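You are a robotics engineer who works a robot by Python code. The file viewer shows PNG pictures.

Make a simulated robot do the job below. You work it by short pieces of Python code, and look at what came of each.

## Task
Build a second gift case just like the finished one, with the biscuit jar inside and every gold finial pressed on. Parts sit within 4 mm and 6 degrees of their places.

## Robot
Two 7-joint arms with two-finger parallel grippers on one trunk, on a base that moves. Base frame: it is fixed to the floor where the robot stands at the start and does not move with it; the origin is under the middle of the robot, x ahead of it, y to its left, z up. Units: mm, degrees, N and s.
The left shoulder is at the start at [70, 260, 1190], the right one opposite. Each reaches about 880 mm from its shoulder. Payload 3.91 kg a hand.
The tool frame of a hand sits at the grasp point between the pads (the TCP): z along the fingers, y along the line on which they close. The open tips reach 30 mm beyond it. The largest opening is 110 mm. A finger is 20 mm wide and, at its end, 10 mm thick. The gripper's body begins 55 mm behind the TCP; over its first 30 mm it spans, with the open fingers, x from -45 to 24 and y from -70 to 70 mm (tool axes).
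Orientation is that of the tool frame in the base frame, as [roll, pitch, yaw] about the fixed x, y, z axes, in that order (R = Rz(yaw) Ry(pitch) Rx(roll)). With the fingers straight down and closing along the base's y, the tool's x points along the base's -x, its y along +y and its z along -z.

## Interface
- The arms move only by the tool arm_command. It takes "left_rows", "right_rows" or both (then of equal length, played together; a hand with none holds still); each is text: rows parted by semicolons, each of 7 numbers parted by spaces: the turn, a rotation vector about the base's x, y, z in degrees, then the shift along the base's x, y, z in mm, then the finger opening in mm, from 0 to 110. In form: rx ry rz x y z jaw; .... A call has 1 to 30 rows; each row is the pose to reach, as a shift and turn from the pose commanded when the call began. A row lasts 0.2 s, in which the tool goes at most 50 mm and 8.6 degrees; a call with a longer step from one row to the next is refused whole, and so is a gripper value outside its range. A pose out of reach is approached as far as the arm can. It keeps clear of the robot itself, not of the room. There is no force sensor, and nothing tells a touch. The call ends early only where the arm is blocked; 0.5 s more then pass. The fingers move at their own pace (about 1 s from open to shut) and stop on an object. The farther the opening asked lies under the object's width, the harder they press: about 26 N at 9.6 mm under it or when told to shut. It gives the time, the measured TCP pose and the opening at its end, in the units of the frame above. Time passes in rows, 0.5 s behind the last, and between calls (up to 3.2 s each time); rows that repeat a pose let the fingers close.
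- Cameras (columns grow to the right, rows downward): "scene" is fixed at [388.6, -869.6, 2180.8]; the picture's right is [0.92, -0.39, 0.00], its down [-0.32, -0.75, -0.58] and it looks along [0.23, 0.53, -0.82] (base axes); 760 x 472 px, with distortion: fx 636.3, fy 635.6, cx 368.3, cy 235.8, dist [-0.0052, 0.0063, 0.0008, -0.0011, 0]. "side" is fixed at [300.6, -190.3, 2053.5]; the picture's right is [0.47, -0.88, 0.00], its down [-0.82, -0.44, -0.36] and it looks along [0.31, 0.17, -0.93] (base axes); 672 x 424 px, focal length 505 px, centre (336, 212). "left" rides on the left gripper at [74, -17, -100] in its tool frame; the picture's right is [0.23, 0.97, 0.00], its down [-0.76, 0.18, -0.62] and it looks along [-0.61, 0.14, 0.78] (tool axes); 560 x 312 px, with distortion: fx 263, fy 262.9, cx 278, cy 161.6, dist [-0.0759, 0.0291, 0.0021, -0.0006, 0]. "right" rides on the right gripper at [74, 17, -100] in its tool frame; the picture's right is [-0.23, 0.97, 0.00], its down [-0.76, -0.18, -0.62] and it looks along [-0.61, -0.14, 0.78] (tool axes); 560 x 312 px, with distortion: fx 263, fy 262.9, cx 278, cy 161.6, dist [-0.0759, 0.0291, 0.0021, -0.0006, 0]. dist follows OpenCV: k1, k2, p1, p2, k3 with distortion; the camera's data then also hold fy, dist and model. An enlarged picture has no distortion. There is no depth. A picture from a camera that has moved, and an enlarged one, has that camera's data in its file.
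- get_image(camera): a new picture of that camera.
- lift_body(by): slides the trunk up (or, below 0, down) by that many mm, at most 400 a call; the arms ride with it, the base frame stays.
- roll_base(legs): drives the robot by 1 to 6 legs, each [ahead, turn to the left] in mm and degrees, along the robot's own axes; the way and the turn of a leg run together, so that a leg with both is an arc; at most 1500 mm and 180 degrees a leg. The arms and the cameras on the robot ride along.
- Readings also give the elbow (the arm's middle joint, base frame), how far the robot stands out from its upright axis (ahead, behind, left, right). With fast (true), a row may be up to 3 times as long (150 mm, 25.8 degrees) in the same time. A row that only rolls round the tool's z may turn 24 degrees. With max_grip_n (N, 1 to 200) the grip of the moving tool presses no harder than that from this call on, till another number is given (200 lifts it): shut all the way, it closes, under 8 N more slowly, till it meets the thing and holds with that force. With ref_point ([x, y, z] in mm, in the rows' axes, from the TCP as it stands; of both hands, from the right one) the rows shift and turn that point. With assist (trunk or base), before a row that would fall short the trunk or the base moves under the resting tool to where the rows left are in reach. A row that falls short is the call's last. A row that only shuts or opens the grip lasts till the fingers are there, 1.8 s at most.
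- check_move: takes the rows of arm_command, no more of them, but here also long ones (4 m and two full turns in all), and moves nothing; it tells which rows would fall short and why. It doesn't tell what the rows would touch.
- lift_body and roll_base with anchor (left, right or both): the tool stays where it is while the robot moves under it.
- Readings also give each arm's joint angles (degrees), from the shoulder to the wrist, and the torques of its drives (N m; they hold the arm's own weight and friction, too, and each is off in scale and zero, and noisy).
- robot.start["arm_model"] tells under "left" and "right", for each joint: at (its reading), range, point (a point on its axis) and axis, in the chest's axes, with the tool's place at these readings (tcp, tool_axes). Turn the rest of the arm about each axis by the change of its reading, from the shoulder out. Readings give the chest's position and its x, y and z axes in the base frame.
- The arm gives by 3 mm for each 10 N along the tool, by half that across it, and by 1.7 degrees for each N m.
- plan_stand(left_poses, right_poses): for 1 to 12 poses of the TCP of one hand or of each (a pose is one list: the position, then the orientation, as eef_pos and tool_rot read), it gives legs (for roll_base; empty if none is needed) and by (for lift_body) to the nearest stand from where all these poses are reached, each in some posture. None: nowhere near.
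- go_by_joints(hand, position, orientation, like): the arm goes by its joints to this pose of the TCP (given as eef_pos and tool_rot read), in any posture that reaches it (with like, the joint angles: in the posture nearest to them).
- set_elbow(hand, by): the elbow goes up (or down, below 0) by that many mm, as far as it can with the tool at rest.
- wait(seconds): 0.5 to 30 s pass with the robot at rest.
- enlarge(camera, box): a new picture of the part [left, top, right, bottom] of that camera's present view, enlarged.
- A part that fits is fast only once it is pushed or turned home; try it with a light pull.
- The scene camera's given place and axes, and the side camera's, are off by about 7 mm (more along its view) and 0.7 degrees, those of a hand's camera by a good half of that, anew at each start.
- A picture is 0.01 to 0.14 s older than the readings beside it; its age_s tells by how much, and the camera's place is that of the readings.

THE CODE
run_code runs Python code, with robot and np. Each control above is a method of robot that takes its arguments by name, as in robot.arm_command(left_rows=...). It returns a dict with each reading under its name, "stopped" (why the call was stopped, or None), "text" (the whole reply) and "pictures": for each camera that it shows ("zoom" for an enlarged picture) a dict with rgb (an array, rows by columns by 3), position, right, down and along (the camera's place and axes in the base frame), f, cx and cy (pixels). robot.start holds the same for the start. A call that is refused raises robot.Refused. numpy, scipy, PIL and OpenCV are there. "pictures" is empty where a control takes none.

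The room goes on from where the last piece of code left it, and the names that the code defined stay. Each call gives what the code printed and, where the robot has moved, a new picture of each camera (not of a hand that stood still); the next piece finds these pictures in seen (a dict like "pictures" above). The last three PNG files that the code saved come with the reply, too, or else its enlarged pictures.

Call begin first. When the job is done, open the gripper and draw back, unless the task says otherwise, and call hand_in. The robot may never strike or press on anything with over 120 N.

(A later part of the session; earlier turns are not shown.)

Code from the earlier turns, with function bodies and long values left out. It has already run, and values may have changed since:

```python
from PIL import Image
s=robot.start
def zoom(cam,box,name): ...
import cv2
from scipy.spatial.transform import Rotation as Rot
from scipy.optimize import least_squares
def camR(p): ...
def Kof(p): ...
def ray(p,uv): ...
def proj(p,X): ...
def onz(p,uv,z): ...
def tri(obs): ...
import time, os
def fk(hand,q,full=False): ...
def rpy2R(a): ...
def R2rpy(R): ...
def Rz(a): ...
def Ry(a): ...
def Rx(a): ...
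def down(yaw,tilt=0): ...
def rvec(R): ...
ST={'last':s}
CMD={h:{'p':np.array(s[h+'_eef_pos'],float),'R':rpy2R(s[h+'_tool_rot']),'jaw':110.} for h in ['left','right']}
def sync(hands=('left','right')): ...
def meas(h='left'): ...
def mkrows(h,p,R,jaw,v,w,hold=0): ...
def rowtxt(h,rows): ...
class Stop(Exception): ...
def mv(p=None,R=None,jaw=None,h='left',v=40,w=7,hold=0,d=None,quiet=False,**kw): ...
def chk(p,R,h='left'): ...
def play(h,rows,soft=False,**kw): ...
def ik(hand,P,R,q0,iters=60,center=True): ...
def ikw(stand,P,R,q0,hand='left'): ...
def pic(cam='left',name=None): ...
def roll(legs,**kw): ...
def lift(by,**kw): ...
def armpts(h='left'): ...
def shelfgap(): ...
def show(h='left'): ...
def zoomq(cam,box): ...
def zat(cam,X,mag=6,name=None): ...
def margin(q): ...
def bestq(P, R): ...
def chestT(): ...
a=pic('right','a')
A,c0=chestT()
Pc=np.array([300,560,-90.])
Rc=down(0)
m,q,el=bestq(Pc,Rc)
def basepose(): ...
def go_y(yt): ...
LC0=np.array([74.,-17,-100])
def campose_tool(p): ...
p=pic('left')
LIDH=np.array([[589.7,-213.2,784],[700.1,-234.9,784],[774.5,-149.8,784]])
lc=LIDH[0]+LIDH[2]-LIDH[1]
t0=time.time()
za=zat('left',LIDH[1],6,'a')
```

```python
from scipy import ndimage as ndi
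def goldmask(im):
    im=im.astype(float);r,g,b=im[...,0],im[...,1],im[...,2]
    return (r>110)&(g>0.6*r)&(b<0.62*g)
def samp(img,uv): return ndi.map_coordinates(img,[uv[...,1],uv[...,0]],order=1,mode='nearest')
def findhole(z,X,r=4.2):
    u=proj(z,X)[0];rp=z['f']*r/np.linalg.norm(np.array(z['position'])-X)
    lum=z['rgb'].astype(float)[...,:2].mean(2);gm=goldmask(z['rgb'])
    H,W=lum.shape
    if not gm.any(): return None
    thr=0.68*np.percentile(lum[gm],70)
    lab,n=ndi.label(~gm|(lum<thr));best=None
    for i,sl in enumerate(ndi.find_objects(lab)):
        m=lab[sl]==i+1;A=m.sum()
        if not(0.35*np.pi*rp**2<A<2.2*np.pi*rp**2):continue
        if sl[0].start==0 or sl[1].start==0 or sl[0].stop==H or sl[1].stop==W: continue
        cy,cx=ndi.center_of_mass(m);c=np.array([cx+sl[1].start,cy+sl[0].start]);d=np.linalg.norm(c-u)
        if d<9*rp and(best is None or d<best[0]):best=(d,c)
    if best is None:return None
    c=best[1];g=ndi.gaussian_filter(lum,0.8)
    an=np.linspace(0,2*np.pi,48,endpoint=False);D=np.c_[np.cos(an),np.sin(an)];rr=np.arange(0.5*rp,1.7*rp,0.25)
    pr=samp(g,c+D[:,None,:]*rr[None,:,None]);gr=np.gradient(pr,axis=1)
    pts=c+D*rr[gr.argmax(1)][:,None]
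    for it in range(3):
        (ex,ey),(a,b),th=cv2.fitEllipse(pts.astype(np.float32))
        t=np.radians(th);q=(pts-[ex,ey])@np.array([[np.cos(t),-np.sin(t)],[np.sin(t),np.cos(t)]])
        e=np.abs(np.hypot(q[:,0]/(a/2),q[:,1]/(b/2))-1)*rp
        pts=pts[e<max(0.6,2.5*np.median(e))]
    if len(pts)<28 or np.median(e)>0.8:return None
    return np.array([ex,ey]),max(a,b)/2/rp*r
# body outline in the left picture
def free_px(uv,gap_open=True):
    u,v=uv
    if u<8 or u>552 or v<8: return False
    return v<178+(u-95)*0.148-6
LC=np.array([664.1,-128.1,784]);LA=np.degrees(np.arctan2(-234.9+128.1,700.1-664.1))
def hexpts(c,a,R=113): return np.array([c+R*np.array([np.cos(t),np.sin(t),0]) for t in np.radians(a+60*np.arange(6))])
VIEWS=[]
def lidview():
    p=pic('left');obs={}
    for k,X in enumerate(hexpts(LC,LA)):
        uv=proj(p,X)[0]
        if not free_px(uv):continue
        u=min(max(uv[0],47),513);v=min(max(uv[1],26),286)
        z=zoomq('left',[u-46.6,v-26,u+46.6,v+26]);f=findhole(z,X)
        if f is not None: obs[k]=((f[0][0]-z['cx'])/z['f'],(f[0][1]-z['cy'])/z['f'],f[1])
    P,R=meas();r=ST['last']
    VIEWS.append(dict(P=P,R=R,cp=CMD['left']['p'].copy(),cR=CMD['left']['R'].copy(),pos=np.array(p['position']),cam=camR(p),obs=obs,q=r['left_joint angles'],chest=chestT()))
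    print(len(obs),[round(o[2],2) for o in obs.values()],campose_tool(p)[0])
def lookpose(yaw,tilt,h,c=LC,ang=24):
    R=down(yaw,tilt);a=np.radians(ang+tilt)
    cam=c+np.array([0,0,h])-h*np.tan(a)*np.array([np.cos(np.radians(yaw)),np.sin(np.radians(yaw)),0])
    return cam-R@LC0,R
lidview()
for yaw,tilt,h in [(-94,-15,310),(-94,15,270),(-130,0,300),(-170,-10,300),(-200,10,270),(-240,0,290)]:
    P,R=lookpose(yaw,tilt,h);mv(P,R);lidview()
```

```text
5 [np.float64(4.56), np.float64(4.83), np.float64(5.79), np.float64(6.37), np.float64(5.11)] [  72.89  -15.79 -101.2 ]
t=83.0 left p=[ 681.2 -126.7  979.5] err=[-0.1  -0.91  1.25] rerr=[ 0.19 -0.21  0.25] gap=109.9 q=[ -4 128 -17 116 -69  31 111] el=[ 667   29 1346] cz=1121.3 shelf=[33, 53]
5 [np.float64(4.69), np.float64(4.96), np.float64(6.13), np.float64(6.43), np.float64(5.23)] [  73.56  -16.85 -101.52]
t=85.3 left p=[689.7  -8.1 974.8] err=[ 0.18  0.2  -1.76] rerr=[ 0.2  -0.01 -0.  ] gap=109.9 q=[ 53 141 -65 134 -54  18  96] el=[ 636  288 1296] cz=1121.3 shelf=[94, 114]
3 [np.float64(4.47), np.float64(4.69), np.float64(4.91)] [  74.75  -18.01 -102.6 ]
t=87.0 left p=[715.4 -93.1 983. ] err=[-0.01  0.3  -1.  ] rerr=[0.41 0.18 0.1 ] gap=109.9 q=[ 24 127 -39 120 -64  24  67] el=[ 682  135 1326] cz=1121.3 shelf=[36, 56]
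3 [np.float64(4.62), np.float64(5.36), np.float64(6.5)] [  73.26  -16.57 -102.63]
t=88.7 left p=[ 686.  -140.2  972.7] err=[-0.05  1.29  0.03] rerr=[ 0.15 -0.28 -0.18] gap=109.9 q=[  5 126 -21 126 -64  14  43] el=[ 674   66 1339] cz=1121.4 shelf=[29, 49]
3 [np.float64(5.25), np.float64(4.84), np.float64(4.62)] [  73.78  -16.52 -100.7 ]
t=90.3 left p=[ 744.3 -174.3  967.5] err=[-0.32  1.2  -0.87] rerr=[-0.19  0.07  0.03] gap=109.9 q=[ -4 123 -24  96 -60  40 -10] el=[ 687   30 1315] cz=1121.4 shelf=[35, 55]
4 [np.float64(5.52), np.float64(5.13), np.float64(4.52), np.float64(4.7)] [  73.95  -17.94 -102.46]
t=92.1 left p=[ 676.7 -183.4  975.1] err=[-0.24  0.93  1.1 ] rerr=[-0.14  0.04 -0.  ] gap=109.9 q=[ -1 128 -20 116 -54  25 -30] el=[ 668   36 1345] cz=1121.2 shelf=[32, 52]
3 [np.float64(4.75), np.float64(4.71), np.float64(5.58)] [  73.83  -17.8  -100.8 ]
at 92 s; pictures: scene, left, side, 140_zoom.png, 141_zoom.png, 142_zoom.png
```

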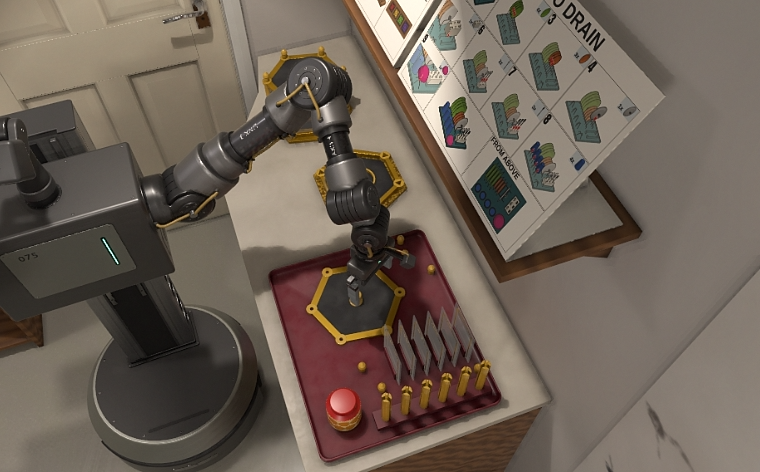

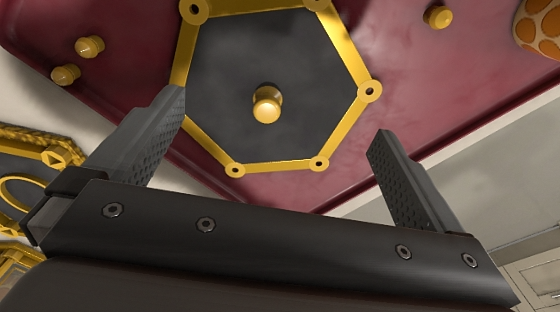

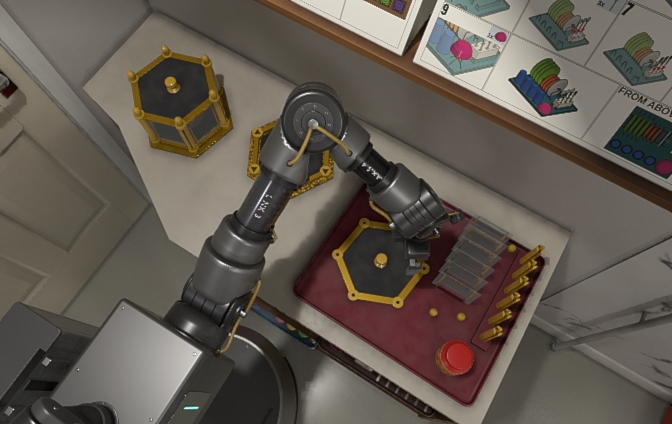

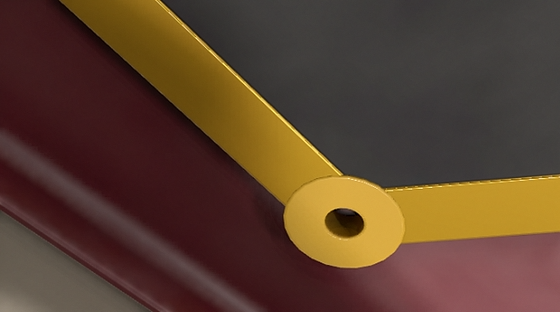

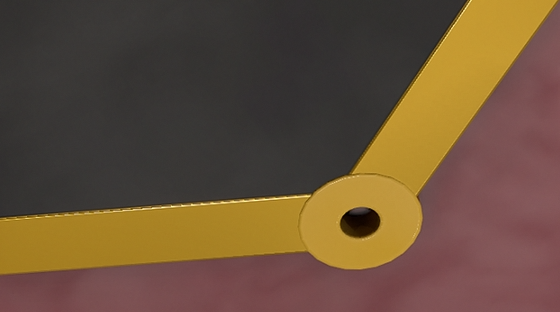

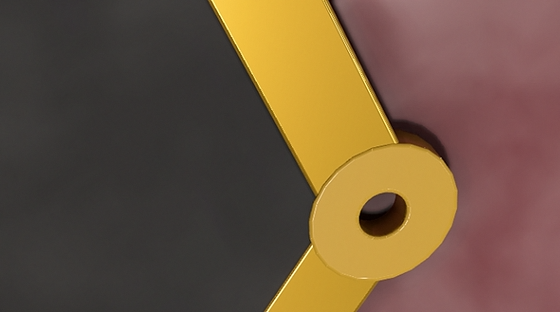

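```python
for yaw,tilt,h in [(-274,0,340),(-274,-20,330),(-274,12,300),(-310,0,340),(-215,-20,340),(-150,15,330),(-110,-28,320),(-70,0,340),(-94,0,250),(-94,25,300)]:
    P,R=lookpose(yaw,tilt,h,ang=28)
    try: mv(P,R,hold=1,quiet=True);lidview()
    except Stop as e: print('skip',yaw,tilt)
show()
NOMC=np.array([[0.2272,0.9739,0],[-0.7616,0.1773,-0.6234],[-0.6069,0.1421,0.7820]])
print(np.mean([v['cam']@v['R'] for v in VIEWS],0).round(4).tolist(),np.mean([v['R'].T@(v['pos']-v['P']) for v in VIEWS],0),np.std([v['R'].T@(v['pos']-v['P']) for v in VIEWS],0))
```

```text
4 [np.float64(6.19), np.float64(5.01), np.float64(4.58), np.float64(4.91)] [  73.93  -19.25 -101.2 ]
4 [np.float64(5.24), np.float64(4.77), np.float64(5.02), np.float64(5.88)] [  73.62  -16.54 -100.66]
5 [np.float64(5.77), np.float64(4.99), np.float64(4.59), np.float64(4.79), np.float64(5.24)] [  73.94  -18.89 -101.73]
4 [np.float64(6.33), np.float64(4.82), np.float64(4.75), np.float64(5.29)] [  74.9   -16.74 -103.27]
5 [np.float64(5.64), np.float64(6.25), np.float64(5.09), np.float64(4.66), np.float64(4.88)] [  74.62  -16.99 -100.72]
3 [np.float64(4.67), np.float64(4.75), np.float64(5.04)] [  73.64  -16.4  -102.98]
3 [np.float64(4.76), np.float64(5.01), np.float64(5.8)] [  74.69  -17.13 -102.25]
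5 [np.float64(4.68), np.float64(4.6), np.float64(4.96), np.float64(5.63), np.float64(6.02)] [  71.97  -18.42 -101.45]
3 [np.float64(4.85), np.float64(6.46), np.float64(5.16)] [  73.74  -16.52 -102.24]
STOPPED None ['left hand out of reach, approached as far as the arm can: row 5 (row 5: joint 2, 5 at its end (1 is at the shoulder); short by 15.0 mm and 2.0 degrees)']
t=112.9 left p=[695.6  79.5 992.7] err=[ -5.6  -79.3  -31.94] rerr=[ 8.88 -0.54 -0.23] gap=109.9 q=[ 78 147 -61 132 -83  26  80] el=[ 606  369 1197] cz=1117.9 shelf=[188, 174]
skip -94 25
t=112.9 left p=[695.6  79.5 992.7] err=[0. 0. 0.] rerr=[0. 0. 0.] gap=109.9 q=[ 78 147 -61 132 -83  26  80] el=[ 606  369 1197] cz=1117.9 shelf=[188, 174]
[[0.227, 0.9739, -0.0003], [-0.7614, 0.1773, -0.6235], [-0.6072, 0.1417, 0.7818]] [  73.82  -17.27 -101.78] [0.72 0.96 0.84]
at 113 s; pictures: scene, left, side, 211_zoom.png, 212_zoom.png, 213_zoom.png
```

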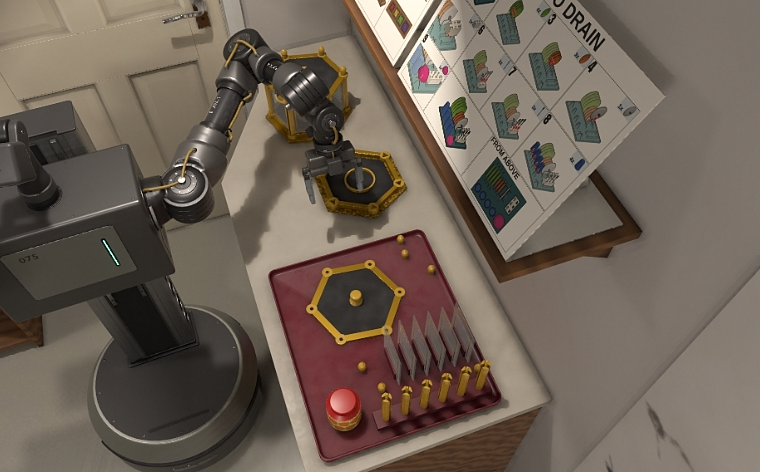

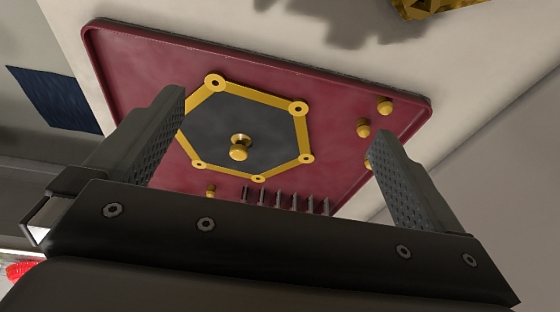

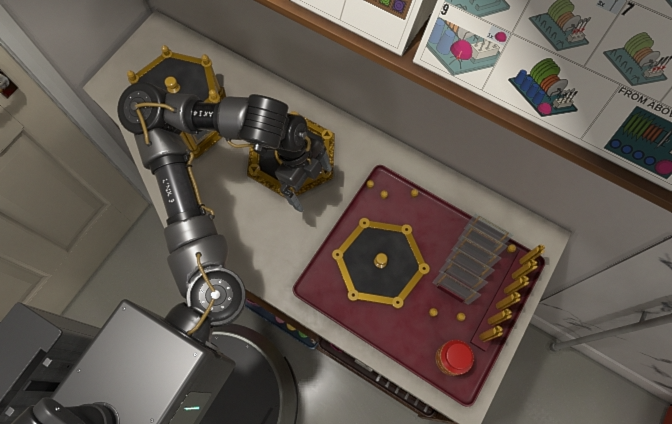

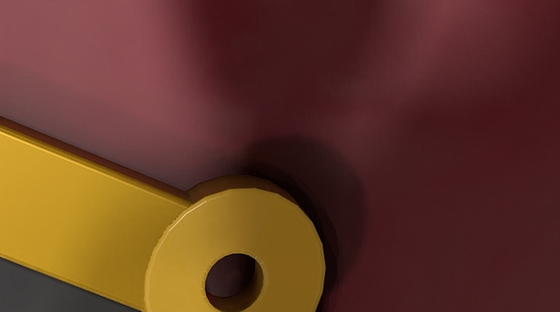

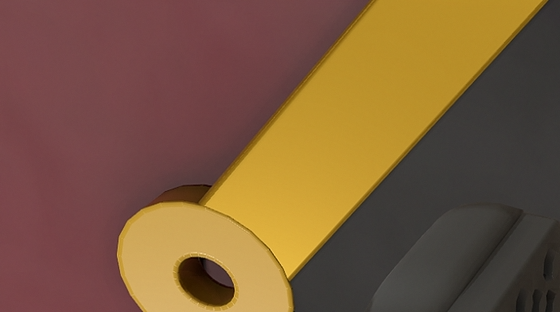

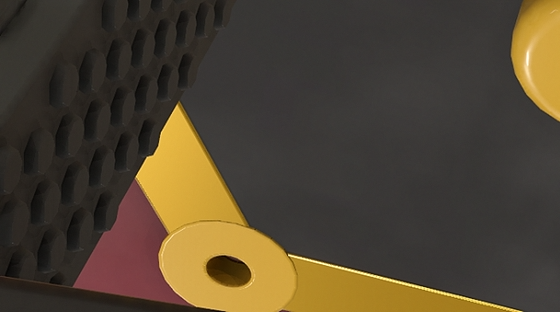

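```python
mv([690,-70,990],down(-94))
NOMC=np.mean([v['cam']@v['R'] for v in VIEWS],0);U,_,Vt=np.linalg.svd(NOMC);NOMC=U@Vt
NOMT=np.mean([v['R'].T@(v['pos']-v['P']) for v in VIEWS],0)
def src(v,k):
    if k=='read': return v['P'],v['R']
    if k=='cmd': return v['cp'],v['cR']
    if k=='pic':
        R=v['cam'].T@NOMC; return v['pos']-R@NOMT,R
    if k=='fk':
        P,R=fk('left',v['q']);A,c=v['chest'];return A@P+c,A@R
    ks=k.split('+');ps=[src(v,x) for x in ks]
    return np.mean([a for a,b in ps],0),Rot.from_matrix([b for a,b in ps]).mean().as_matrix()
def resid(x,k):
    t=NOMT+x[:3];C=Rot.from_rotvec(x[3:6],degrees=True).as_matrix()@NOMC
    H=hexpts(x[6:9],x[9],x[10]);out=[]
    for v in VIEWS:
        P,R=src(v,k)
        for j,o in v['obs'].items():
            c=C@(R.T@(H[j]-P)-t)
            out+= [c[0]-o[0]*c[2],c[1]-o[1]*c[2]]
    return np.array(out)
for k in ['read','cmd','pic','fk','read+pic','cmd+pic','read+cmd+pic']:
    r=least_squares(resid,np.r_[np.zeros(6),LC,LA,113],args=(k,))
    print(k,r.x,'rms',np.sqrt(np.mean(r.fun**2)).round(3),np.abs(r.fun).max().round(2))
```

```text
t=114.2 left p=[693.3 -69.8 989.6] err=[ 3.3  0.2 -0.4] rerr=[0.21 0.09 0.3 ] gap=109.9 q=[ 32 127 -40 126 -70  23 107] el=[ 680  165 1312] cz=1120.7 shelf=[43, 63]
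read [  -8.03   -8.43   46.2     3.17   -0.3    -0.73  655.43 -136.28  810.83  -72.04   95.69] rms 3.933 33.78
cmd [ -13.67   -7.63   52.23    2.76   -0.24   -1.2   655.59 -137.57  810.04  -72.6    93.15] rms 3.816 31.31
pic [  -7.05  -10.71   43.27    3.11   -0.82   -0.41  655.77 -136.63  811.11  -71.53   96.52] rms 3.889 33.32
fk [ -10.25   -8.19   50.25    3.03   -0.16   -1.44  655.57 -136.15  809.39  -72.77   94.39] rms 3.87 32.99
read+pic [  -7.54   -9.58   44.72    3.14   -0.56   -0.57  655.6  -136.45  810.96  -71.78   96.11] rms 3.889 33.56
cmd+pic [ -10.37   -9.15   47.73    2.93   -0.53   -0.8   655.68 -137.1   810.56  -72.06   94.84] rms 3.815 32.33
read+cmd+pic [  -9.58   -8.92   47.21    3.01   -0.46   -0.78  655.59 -136.83  810.64  -72.05   95.13] rms 3.835 32.81
at 114 s; pictures: scene, left, side
```

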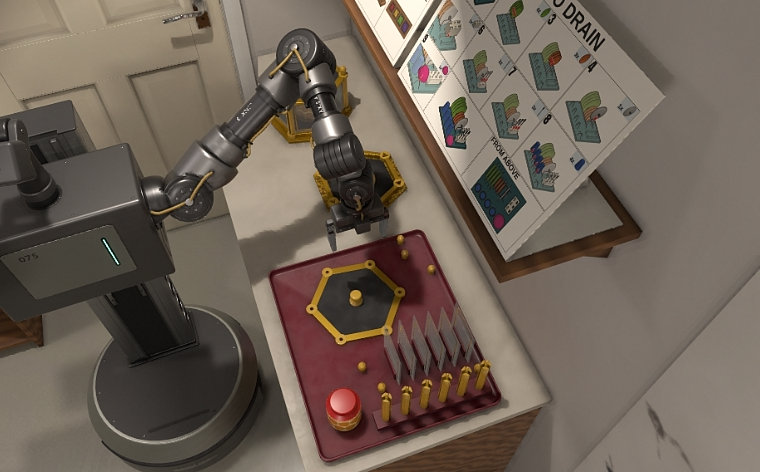

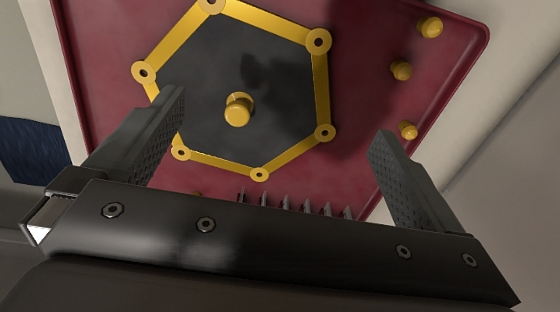

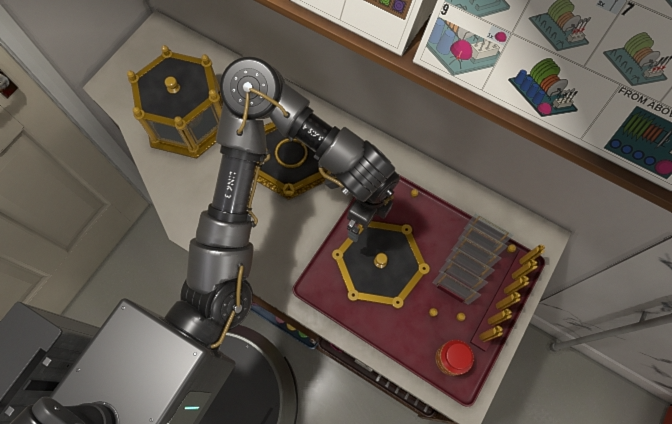

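```python
x0=np.r_[np.zeros(6),LC,LA,113]
r=least_squares(resid,x0,args=('read+pic',),loss='cauchy',f_scale=1.5)
e=np.linalg.norm(r.fun.reshape(-1,2),axis=1);i=0
for n,v in enumerate(VIEWS):
    for j in list(v['obs']):
        if e[i]>5: print('drop',n,j,e[i]);del v['obs'][j]
        i+=1
for k in ['read','cmd','pic','fk','read+pic','cmd+pic','read+cmd+pic','read+cmd+pic+fk']:
    r=least_squares(resid,x0,args=(k,))
    print(k,r.x,'rms',np.sqrt(np.mean(r.fun**2)).round(3),np.abs(r.fun).max().round(2))
```

```text
drop 12 5 52.06887481077546
read [  -0.01   -1.75   -0.88    0.03    0.33   -0.    654.28 -138.44  812.65  -71.4   110.05] rms 0.557 1.33
cmd [  -6.2    -0.88    7.99   -0.27    0.42   -0.31  654.54 -139.66  811.61  -71.79  106.72] rms 1.033 2.11
pic [   0.76   -4.4    -2.8     0.06   -0.19    0.27  654.66 -138.76  812.87  -70.94  110.55] rms 0.701 1.53
fk [  -2.34   -1.41    4.29   -0.06    0.51   -0.63  654.45 -138.28  811.15  -72.04  108.45] rms 0.545 1.34
read+pic [   0.38   -3.08   -1.87    0.04    0.07    0.14  654.47 -138.6   812.75  -71.17  110.31] rms 0.468 1.38
cmd+pic [  -2.73   -2.62    2.55   -0.11    0.11   -0.02  654.6  -139.21  812.23  -71.36  108.65] rms 0.697 1.69
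read+cmd+pic [  -1.81   -2.34    1.4    -0.06    0.18   -0.01  654.49 -138.95  812.37  -71.37  109.12] rms 0.531 1.55
read+cmd+pic+fk [  -1.94   -2.11    2.13   -0.06    0.26   -0.16  654.48 -138.78  812.06  -71.54  108.95] rms 0.433 1.15
at 114 s; pictures: none, as the robot has not moved
```

```python
def resid2(x,k='read+pic',sp=0.45,sr=0.08):
    t=NOMT+x[:3];C=Rot.from_rotvec(x[3:6],degrees=True).as_matrix()@NOMC
    H=hexpts(x[6:9],x[9],x[10]);out=[];pr=[]
    for n,v in enumerate(VIEWS):
        P,R=v['_'];d=x[11+6*n:17+6*n]
        P=P+d[:3];R=Rot.from_rotvec(d[3:],degrees=True).as_matrix()@R
        pr+=list(d[:3]/sp)+list(d[3:]/sr)
        for j,o in v['obs'].items():
            c=C@(R.T@(H[j]-P)-t)
            out+= [(c[0]-o[0]*c[2])/0.06,(c[1]-o[1]*c[2])/0.06]
    return np.array(out+pr+list(x[:3]/3)+list(x[3:6]/0.35))
for v in VIEWS: v['_']=src(v,'read+pic')
r=least_squares(resid2,np.r_[0,0,0,0,0,0,654.5,-138.6,812.7,-71.2,110.2,np.zeros(6*len(VIEWS))])
cov=np.linalg.inv(r.jac.T@r.jac);print(r.x[:11],np.sqrt(np.diag(cov))[:11])
no=sum(len(v['obs']) for v in VIEWS)*2
print('img rms mm',np.std(r.fun[:no])*0.06,'pose sd',r.x[11:].reshape(-1,6).std(0))
D=r.x[11:].reshape(-1,6)
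for k in ['read','pic','cmd','fk']:
    E=[]
    for v,d in zip(VIEWS,D):
        P,R=src(v,k);Pt=v['_'][0]+d[:3];Rt=Rot.from_rotvec(d[3:],degrees=True).as_matrix()@v['_'][1]
        E.append(np.r_[P-Pt,rvec(R@Rt.T)])
    print(k,np.mean(E,0),np.std(E,0))
CT=NOMT+r.x[:3];CC=Rot.from_rotvec(r.x[3:6],degrees=True).as_matrix()@NOMC
LC=r.x[6:9].copy();LA=r.x[9];LR=r.x[10];print(CT)
```

```text
[   0.2    -2.85   -1.02    0.08    0.13    0.1   654.5  -138.62  812.84  -71.22  109.98] [0.47 0.34 1.09 0.03 0.07 0.09 0.13 0.13 0.59 0.11 0.31]
img rms mm 0.02637399443165576 pose sd [0.36 0.43 0.26 0.04 0.03 0.04]
read [-0.18  0.13 -0.   -0.01  0.   -0.  ] [0.41 0.49 0.44 0.04 0.06 0.06]
pic [ 0.18 -0.13  0.    0.02  0.01 -0.  ] [0.66 0.66 0.52 0.06 0.05 0.05]
cmd [ 0.03 -1.03  0.39 -0.05  0.07 -0.04] [0.63 0.82 0.93 0.19 0.14 0.11]
fk [-0.26  0.11  0.14 -0.02  0.01  0.02] [0.68 0.5  0.64 0.06 0.05 0.04]
[  74.01  -20.12 -102.8 ]
at 114 s; pictures: none, as the robot has not moved
```

```python
def toolpose(p=None):
    r=ST['last'];P,R=meas();Ps=[P];Rs=[R];w=[1.5]
    Pf,Rf=fk('left',r['left_joint angles']);A,c=chestT()
    if p is not None:
        Rp=camR(p).T@NOMC;Ps.append(np.array(p['position'])-Rp@NOMT);Rs.append(Rp);w.append(1.0)
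    return np.average(Ps,0,w),Rot.from_matrix(Rs).mean(w).as_matrix()
def fixcam(p,P,R):
    p=dict(p);C=CC@R.T;p.update(position=P+R@CT,right=C[0],down=C[1],along=C[2],P=P,R=R);return p
CUR={}
def hpic(name=None):
    p=pic('left',name);P,R=toolpose(p);CUR.update(P=P,R=R,t=ST['last']['time']);CUR['p']=fixcam(p,P,R);return CUR['p']
def hz(X,mag=6,name=None):
    if CUR.get('t')!=ST['last']['time']: hpic()
    p=CUR['p'];u,v=proj(p,X)[0];w=280/mag;h=156/mag
    u=min(max(u,w),560-w);v=min(max(v,h),312-h)
    z=fixcam(zoomq('left',[u-w,v-h,u+w,v+h]),CUR['P'],CUR['R'])
    if name: Image.fromarray(z['rgb']).save(name+'.png')
    return z
def sheet(ims,name,cols=2,scale=1):
    ims=[i['rgb'] if isinstance(i,dict) else i for i in ims]
    if scale!=1: ims=[cv2.resize(i,None,fx=scale,fy=scale,interpolation=cv2.INTER_CUBIC) for i in ims]
    H=max(i.shape[0] for i in ims);W=max(i.shape[1] for i in ims);rows=-(-len(ims)//cols)
    S=np.zeros((rows*H,cols*W,3),np.uint8)
    for k,i in enumerate(ims): S[(k//cols)*H:(k//cols)*H+i.shape[0],(k%cols)*W:(k%cols)*W+i.shape[1]]=i
    Image.fromarray(S).save(name+'.png')
def safe(p,R):
    t=robot.check_move(left_rows=rowtxt('left',mkrows('left',np.array(p,float),R,CMD['left']['jaw'],150,25)))['text']
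    if 'every row is in reach' not in t: raise Stop(t)
def go(p,R=None,**kw):
    R=CMD['left']['R'] if R is None else R
    safe(p,R);return mv(p,R,**kw)
go([690,-110,1040],down(-94))
go_y(-100)
go([680,-385,1030],down(-94),hold=1)
V1=hpic()
A1=[hz((604+44.7*k,-440-3.2*k,950),6) for k in range(4)]
sheet(A1,'a')
go([680,-440,1030],down(-94),hold=1)
V2=hpic()
A2=[hz((604+44.7*k,-440-3.2*k,950),6) for k in range(4)]
sheet(A2,'b')
Image.fromarray(V1['rgb']).save('c.png')
```

```text
t=115.2 left p=[ 691.7 -110.5 1040.2] err=[ 1.7 -0.5  0.2] rerr=[0.11 0.09 0.3 ] gap=109.9 q=[ 21 131 -28 120 -68  32 107] el=[ 662  129 1354] cz=1121.2 shelf=[36, 56]
roll [96.7, -96.6, -92.0] None [443.0, 284.0, 664.0, 477.0]
t=118.5 left p=[ 679.2 -384.3 1029.1] err=[-0.8  0.7 -0.9] rerr=[-0.2   0.01  0.3 ] gap=109.9 q=[ 18 129 -26 119 -68  30 109] el=[ 659 -143 1348] cz=1122.1 shelf=[34, 54]
t=120.2 left p=[ 680.9 -441.5 1029.9] err=[ 0.9 -1.5 -0.1] rerr=[ 0.01  0.1  -0.1 ] gap=109.9 q=[  5 128 -15 111 -66  32 109] el=[ 657 -203 1348] cz=1122.9 shelf=[30, 50]
at 120 s; pictures: scene, right, left, side, a.png, b.png, c.png
```

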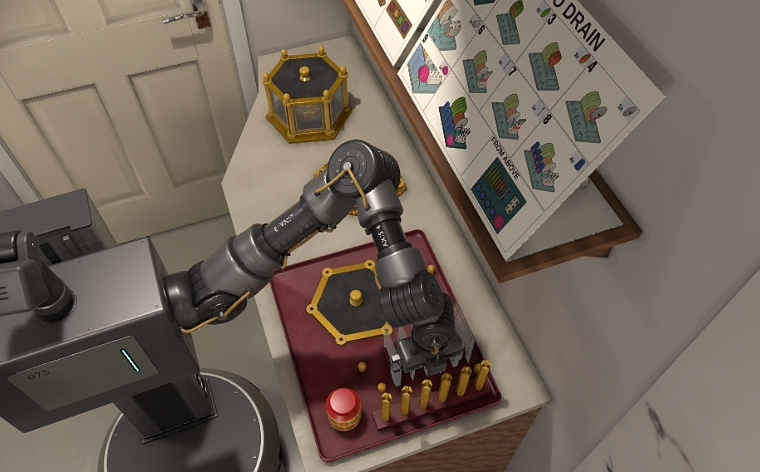

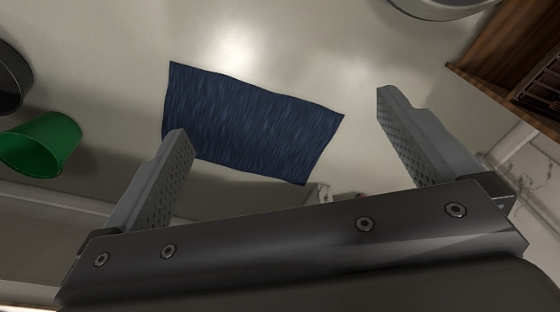

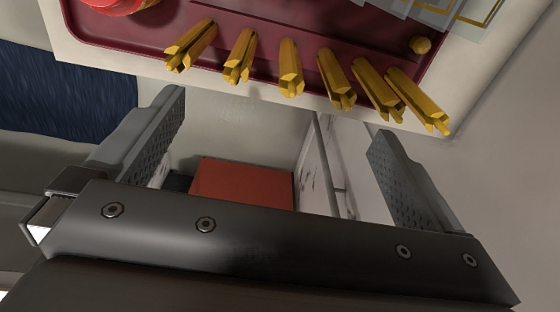

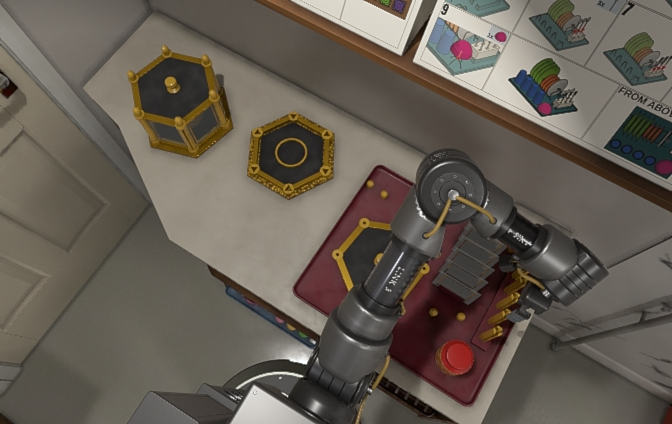

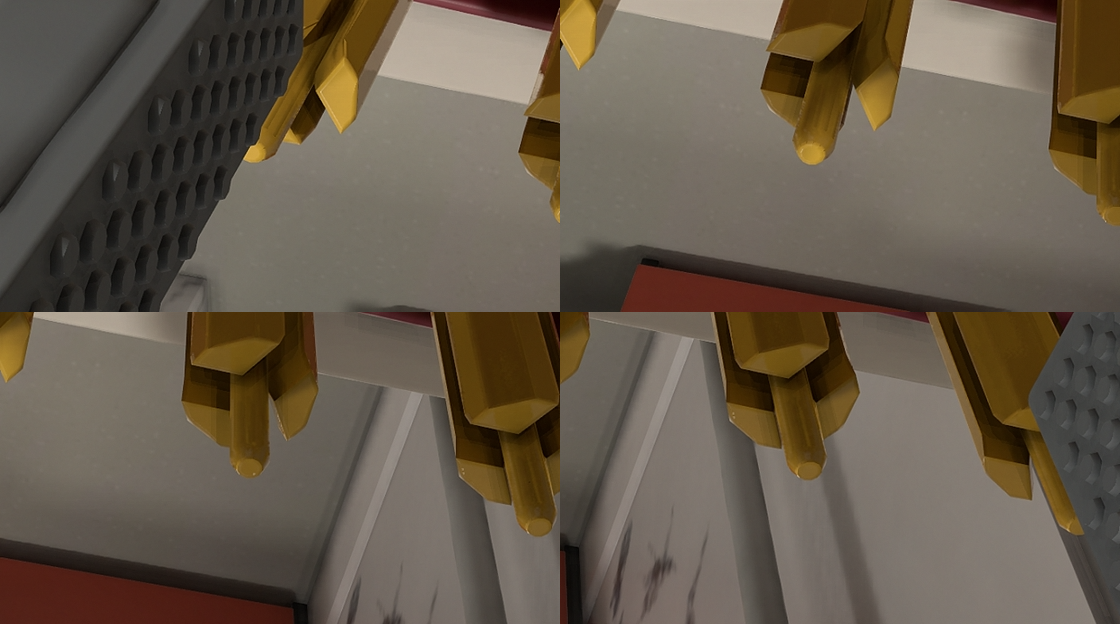

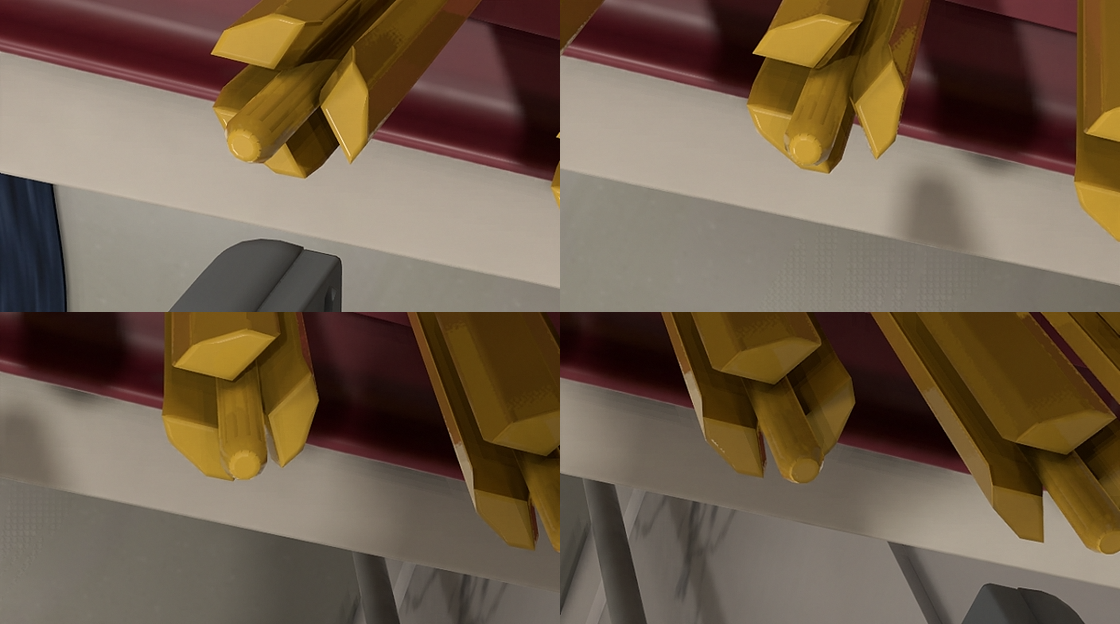

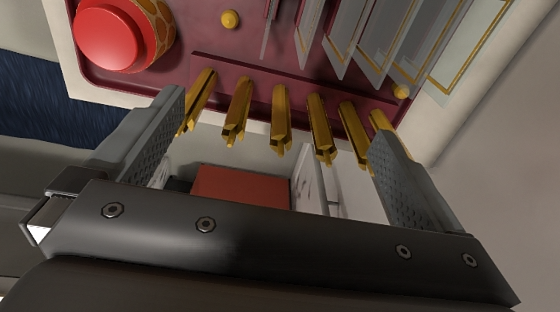

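```python
for k,a,b in [(1,(251,153),(243,150)),(2,(249,155),(243,152)),(3,(247,157),(243,158))]: print('pin',k,tri([(A1[k],a),(A2[k],b)]))
for nm,a,b in [('apexN',(238,63),(234,68)),('apexR',(286,126),(281,155)),('cL',(191,49),(175,52)),('cR',(283,30),(279,22)),('R1',(317,63),(319,83)),('R2',(271,85),(265,98))]: print(nm,tri([(A1[2],a),(A2[2],b)]))
go([720,-440,1030],down(-185),hold=1)
V3=hpic()
A3=[hz((604+44.7*k,-440-3.2*k,950),6) for k in range(4)]
sheet(A3,'a')
go([700,-420,1030],down(-270),hold=1)
V4=hpic()
A4=[hz((604+44.7*k,-440-3.2*k,950),6) for k in range(6)]
sheet(A4,'b')
```

```text
pin 1 (array([ 644.2 , -442.39,  951.16]), [0.2, 0.2])
pin 2 (array([ 688.67, -445.43,  952.01]), [0.1, 0.1])
pin 3 (array([ 733.21, -449.56,  951.36]), [0.1, 0.1])
apexN (array([ 686.91, -441.67,  934.48]), [0.4, 0.4])
apexR (array([ 696.26, -453.65,  932.36]), [0.0, 0.0])
cL (array([ 679.29, -441.37,  932.91]), [0.1, 0.1])
cR (array([ 692.06, -434.76,  934.35]), [0.1, 0.1])
R1 (array([ 699.94, -444.93,  926.53]), [0.3, 0.3])
R2 (array([ 692.3 , -445.44,  933.58]), [0.0, 0.0])
t=123.7 left p=[ 720.6 -439.3 1029.9] err=[ 0.6  0.7 -0.1] rerr=[-0.11 -0.09  0.1 ] gap=109.9 q=[  0 134 -26 105 -54  36  14] el=[ 638 -213 1375] cz=1122.9 shelf=[42, 55]
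t=126.7 left p=[ 700.  -419.6 1031.5] err=[0.  0.4 1.5] rerr=[-0.3 -0.1  0. ] gap=109.9 q=[  5 135 -28 112 -53  34 -68] el=[ 631 -194 1381] cz=1123.4 shelf=[48, 61]
at 127 s; pictures: scene, left, side, a.png, b.png
```

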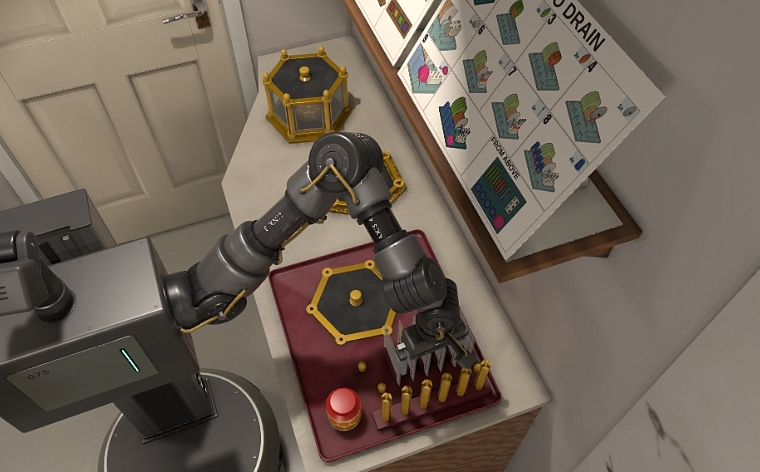

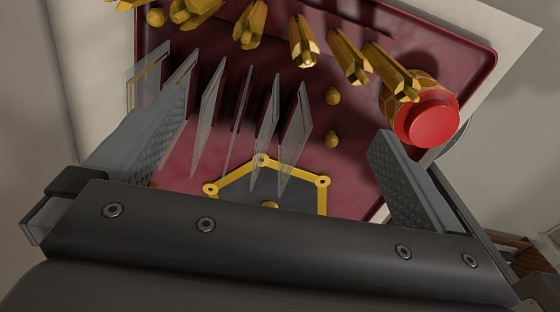

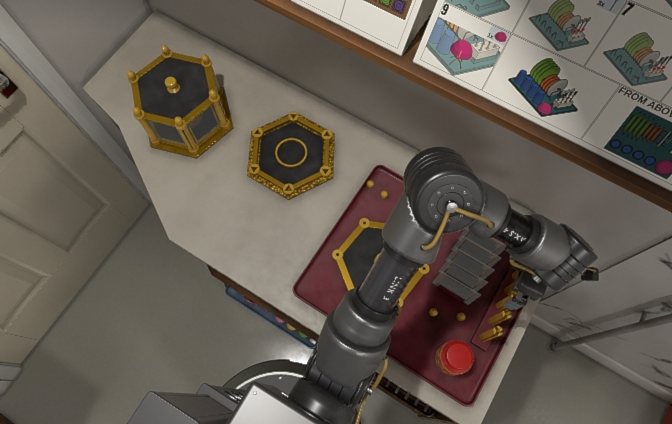

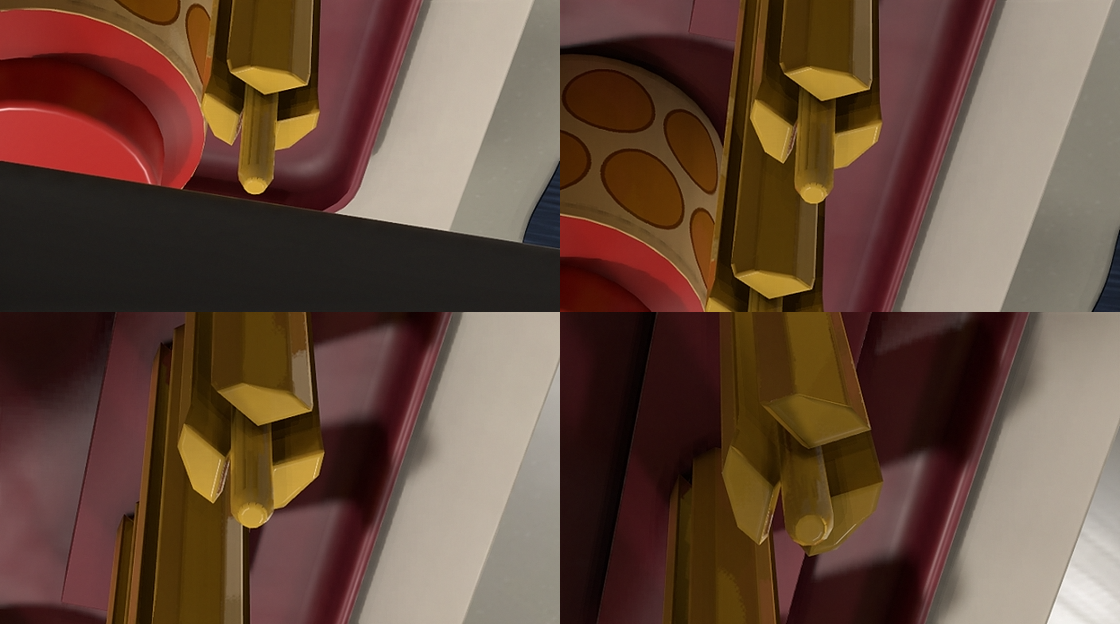

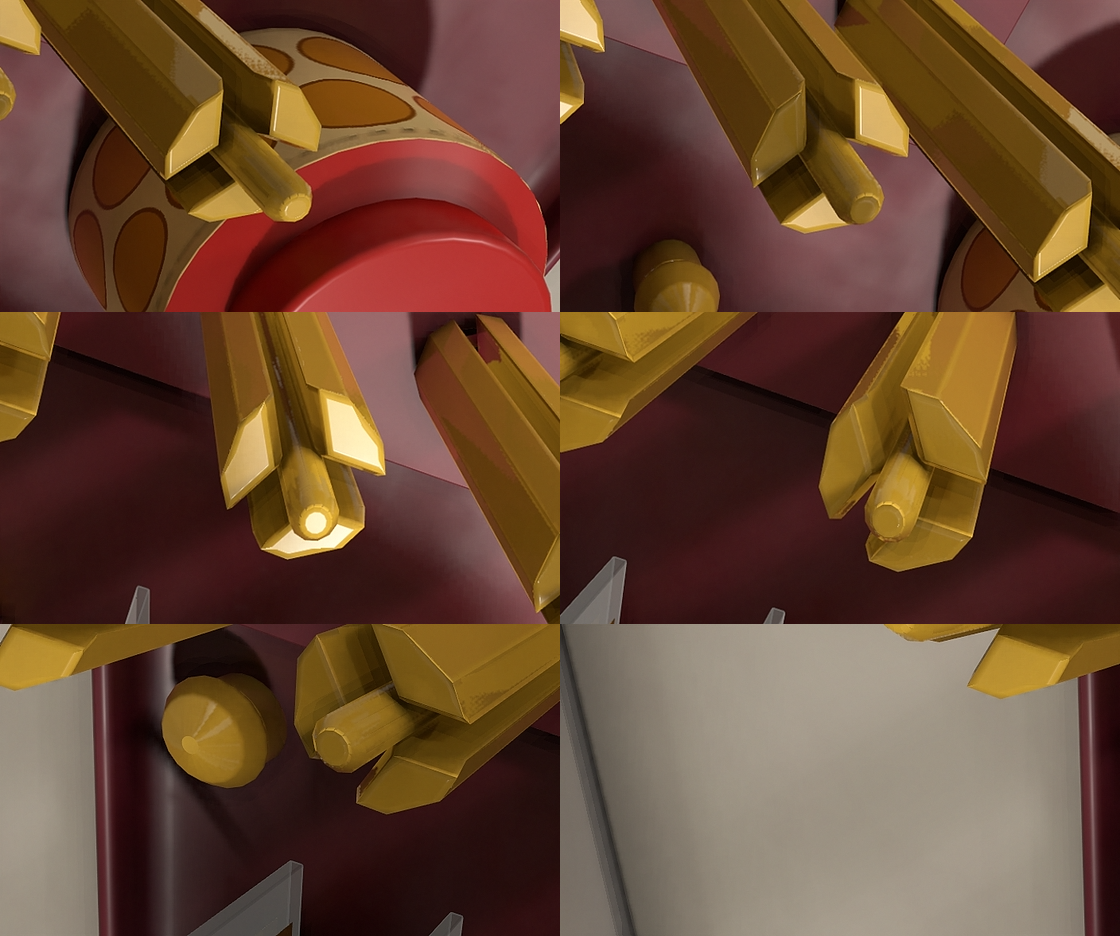

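```python
PIN={}
o={0:[(A2[0],(244,145)),(A3[0],(255,184)),(A4[0],(293,208))],
1:[(A1[1],(251,153)),(A2[1],(243,150)),(A3[1],(254,194)),(A4[1],(305,208))],
2:[(A1[2],(249,155)),(A2[2],(243,152)),(A3[2],(251,204)),(A4[2],(316,210))],
3:[(A1[3],(247,157)),(A2[3],(243,158)),(A3[3],(250,216)),(A4[3],(328,209))]}
for k in o: PIN[k],e=tri(o[k]);print(k,PIN[k],e)
zp=np.mean([PIN[k][2] for k in o]);print(onz(A4[4],(333,124),zp))
# top-plane rectified view of a post
def rect(p,c,z,half=16,res=0.1,ang=0):
    g=np.arange(-half,half,res);X,Y=np.meshgrid(g,-g);Pw=np.c_[X.ravel(),Y.ravel(),0*X.ravel()]@Rz(ang).T+[c[0],c[1],z]
    cc=(Pw-p['position'])@camR(p).T
    uv=proj(p,Pw) if 'dist' in p else np.c_[cc[:,0]/cc[:,2]*p['f']+p['cx'],cc[:,1]/cc[:,2]*p['f']+p['cy']]
    uv=uv.reshape(len(g),len(g),2).astype(np.float32)
    return cv2.remap(p['rgb'],uv[...,0],uv[...,1],cv2.INTER_CUBIC)
ims=[rect(A[2],PIN[2],zp-18) for A in (A1,A2,A3,A4)]+[rect(A[3],PIN[3],zp-18) for A in (A2,A3,A4)]+[rect(A2[1],PIN[1],zp-18)]
for i in ims: cv2.drawMarker(i,(160,160),(0,255,255),cv2.MARKER_CROSS,20,1)
sheet(ims,'a',4)
Image.fromarray(cv2.resize(V4['rgb'],None,fx=2,fy=2,interpolation=cv2.INTER_CUBIC)).save('b.png')
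B4=[hz((740,-320,890),2.5),hz((610,-340,820),3)]
sheet(B4,'c',2)
```

```text
0 [ 601.64 -436.34  955.5 ] [0.5, 0.5, 0.3]
1 [ 644.7  -440.02  955.01] [0.4, 0.7, 0.2, 0.3]
2 [ 688.34 -443.43  955.04] [0.2, 0.6, 0.4, 0.3]
3 [ 732.03 -447.13  954.88] [0.3, 0.8, 0.5, 0.4]
[ 775.61 -450.44  955.11]
at 127 s; pictures: a.png, b.png, c.png
```

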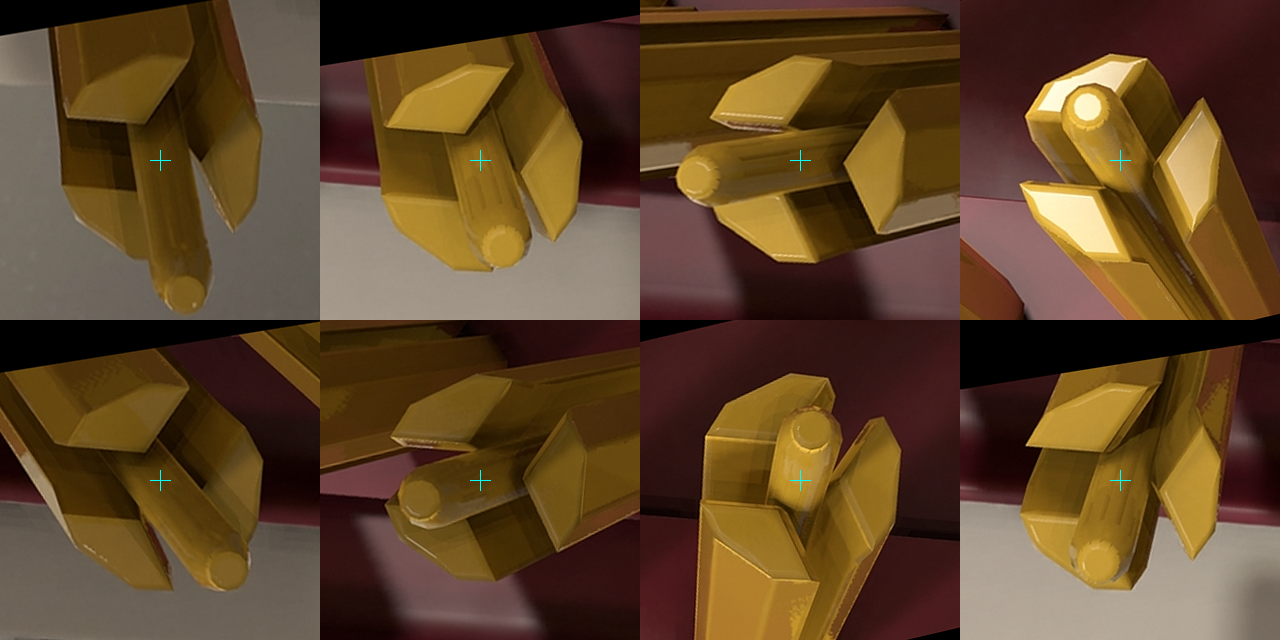

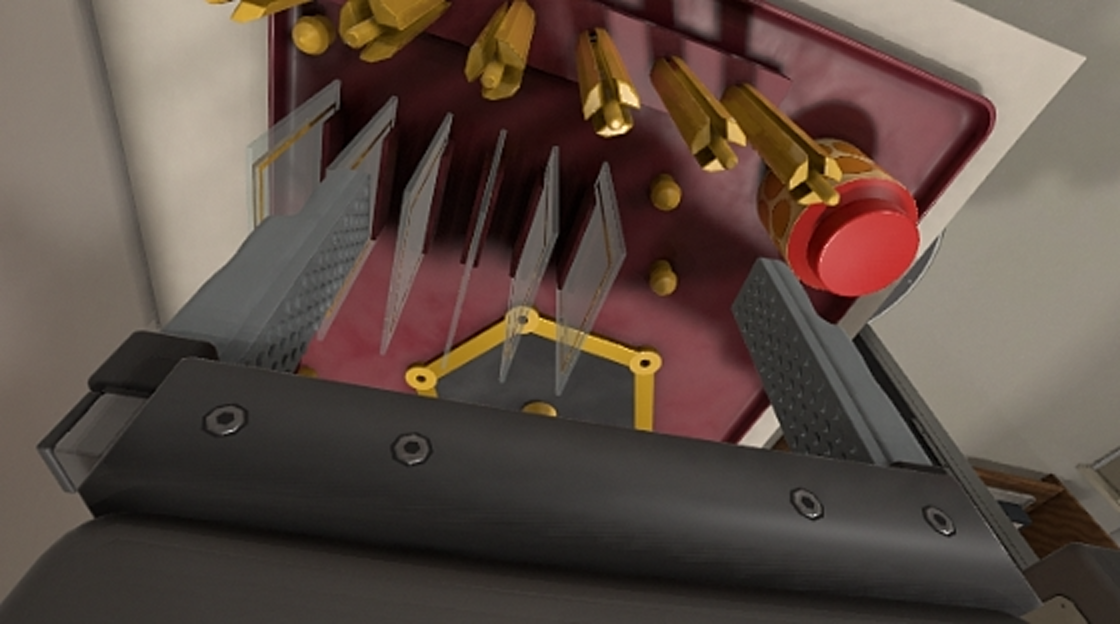

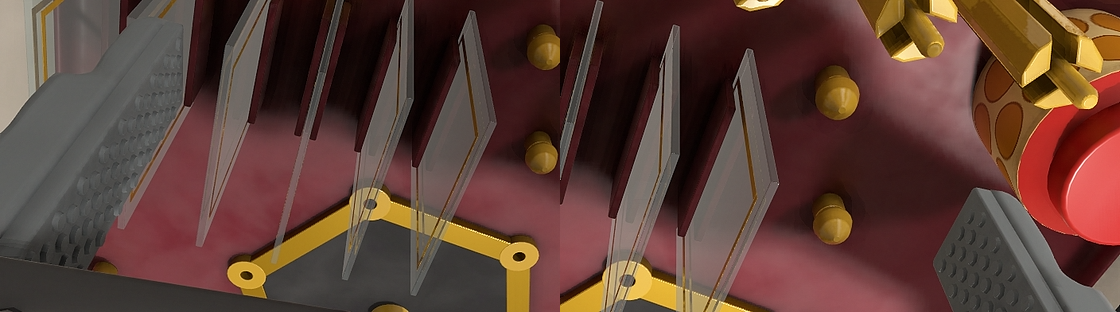

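```python
go([700,-400,1060],down(-180))
go([720,-380,1060],down(-94))
go_y(440)
BC=np.array([812,215,830.]);BA=26.
SV=[]
def sockview(name=None):
    p=hpic();zs={}
    for k,X in enumerate(hexpts(BC,BA,110)):
        uv=proj(p,X)[0]
        if not free_px(uv) or uv[1]<12: continue
        zs[k]=hz(X,6)
    SV.append(zs)
    if name: sheet(list(zs.values()),name,3)
    print(list(zs))
P,R=lookpose(-94,0,280,BC,27);go(P,R,hold=1);sockview('a')
P,R=lookpose(-184,0,280,BC,27);go(P,R,hold=1);sockview('b')
```

```text
t=129.8 left p=[ 701.4 -398.  1060.8] err=[1.4 2.  0.8] rerr=[-0.3 -0.  -0. ] gap=109.9 q=[ 13 133 -24 111 -66  36  17] el=[ 644 -157 1369] cz=1123.4 shelf=[39, 55]
t=132.9 left p=[ 721.5 -380.  1059.7] err=[ 1.5  0.  -0.3] rerr=[ 0.2  -0.01  0.4 ] gap=109.9 q=[ 16 132 -28 109 -70  35  97] el=[ 650 -145 1360] cz=1121.2 shelf=[37, 51]
roll [111.4, 443.2, -91.2] None [443.0, 284.0, 704.0, 477.0]
t=137.9 left p=[ 832.4  280.5 1013.5] err=[-1.35 -1.81  3.5 ] rerr=[-0.09  0.21 -0.2 ] gap=109.9 q=[ 30 131 -55  99 -66  32  73] el=[ 675  463 1330] cz=1121.4 shelf=[48, 61]
[0, 2, 3, 4, 5]
t=141.0 left p=[ 879.2  193.4 1010.4] err=[-0.11  0.15  0.4 ] rerr=[ 0.1  -0.01 -0.  ] gap=109.9 q=[  0 130 -47  83 -47  44  -9] el=[ 676  344 1350] cz=1121.8 shelf=[35, 42]
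[1, 2, 3, 4, 5]
at 141 s; pictures: scene, right, left, side, a.png, b.png
```

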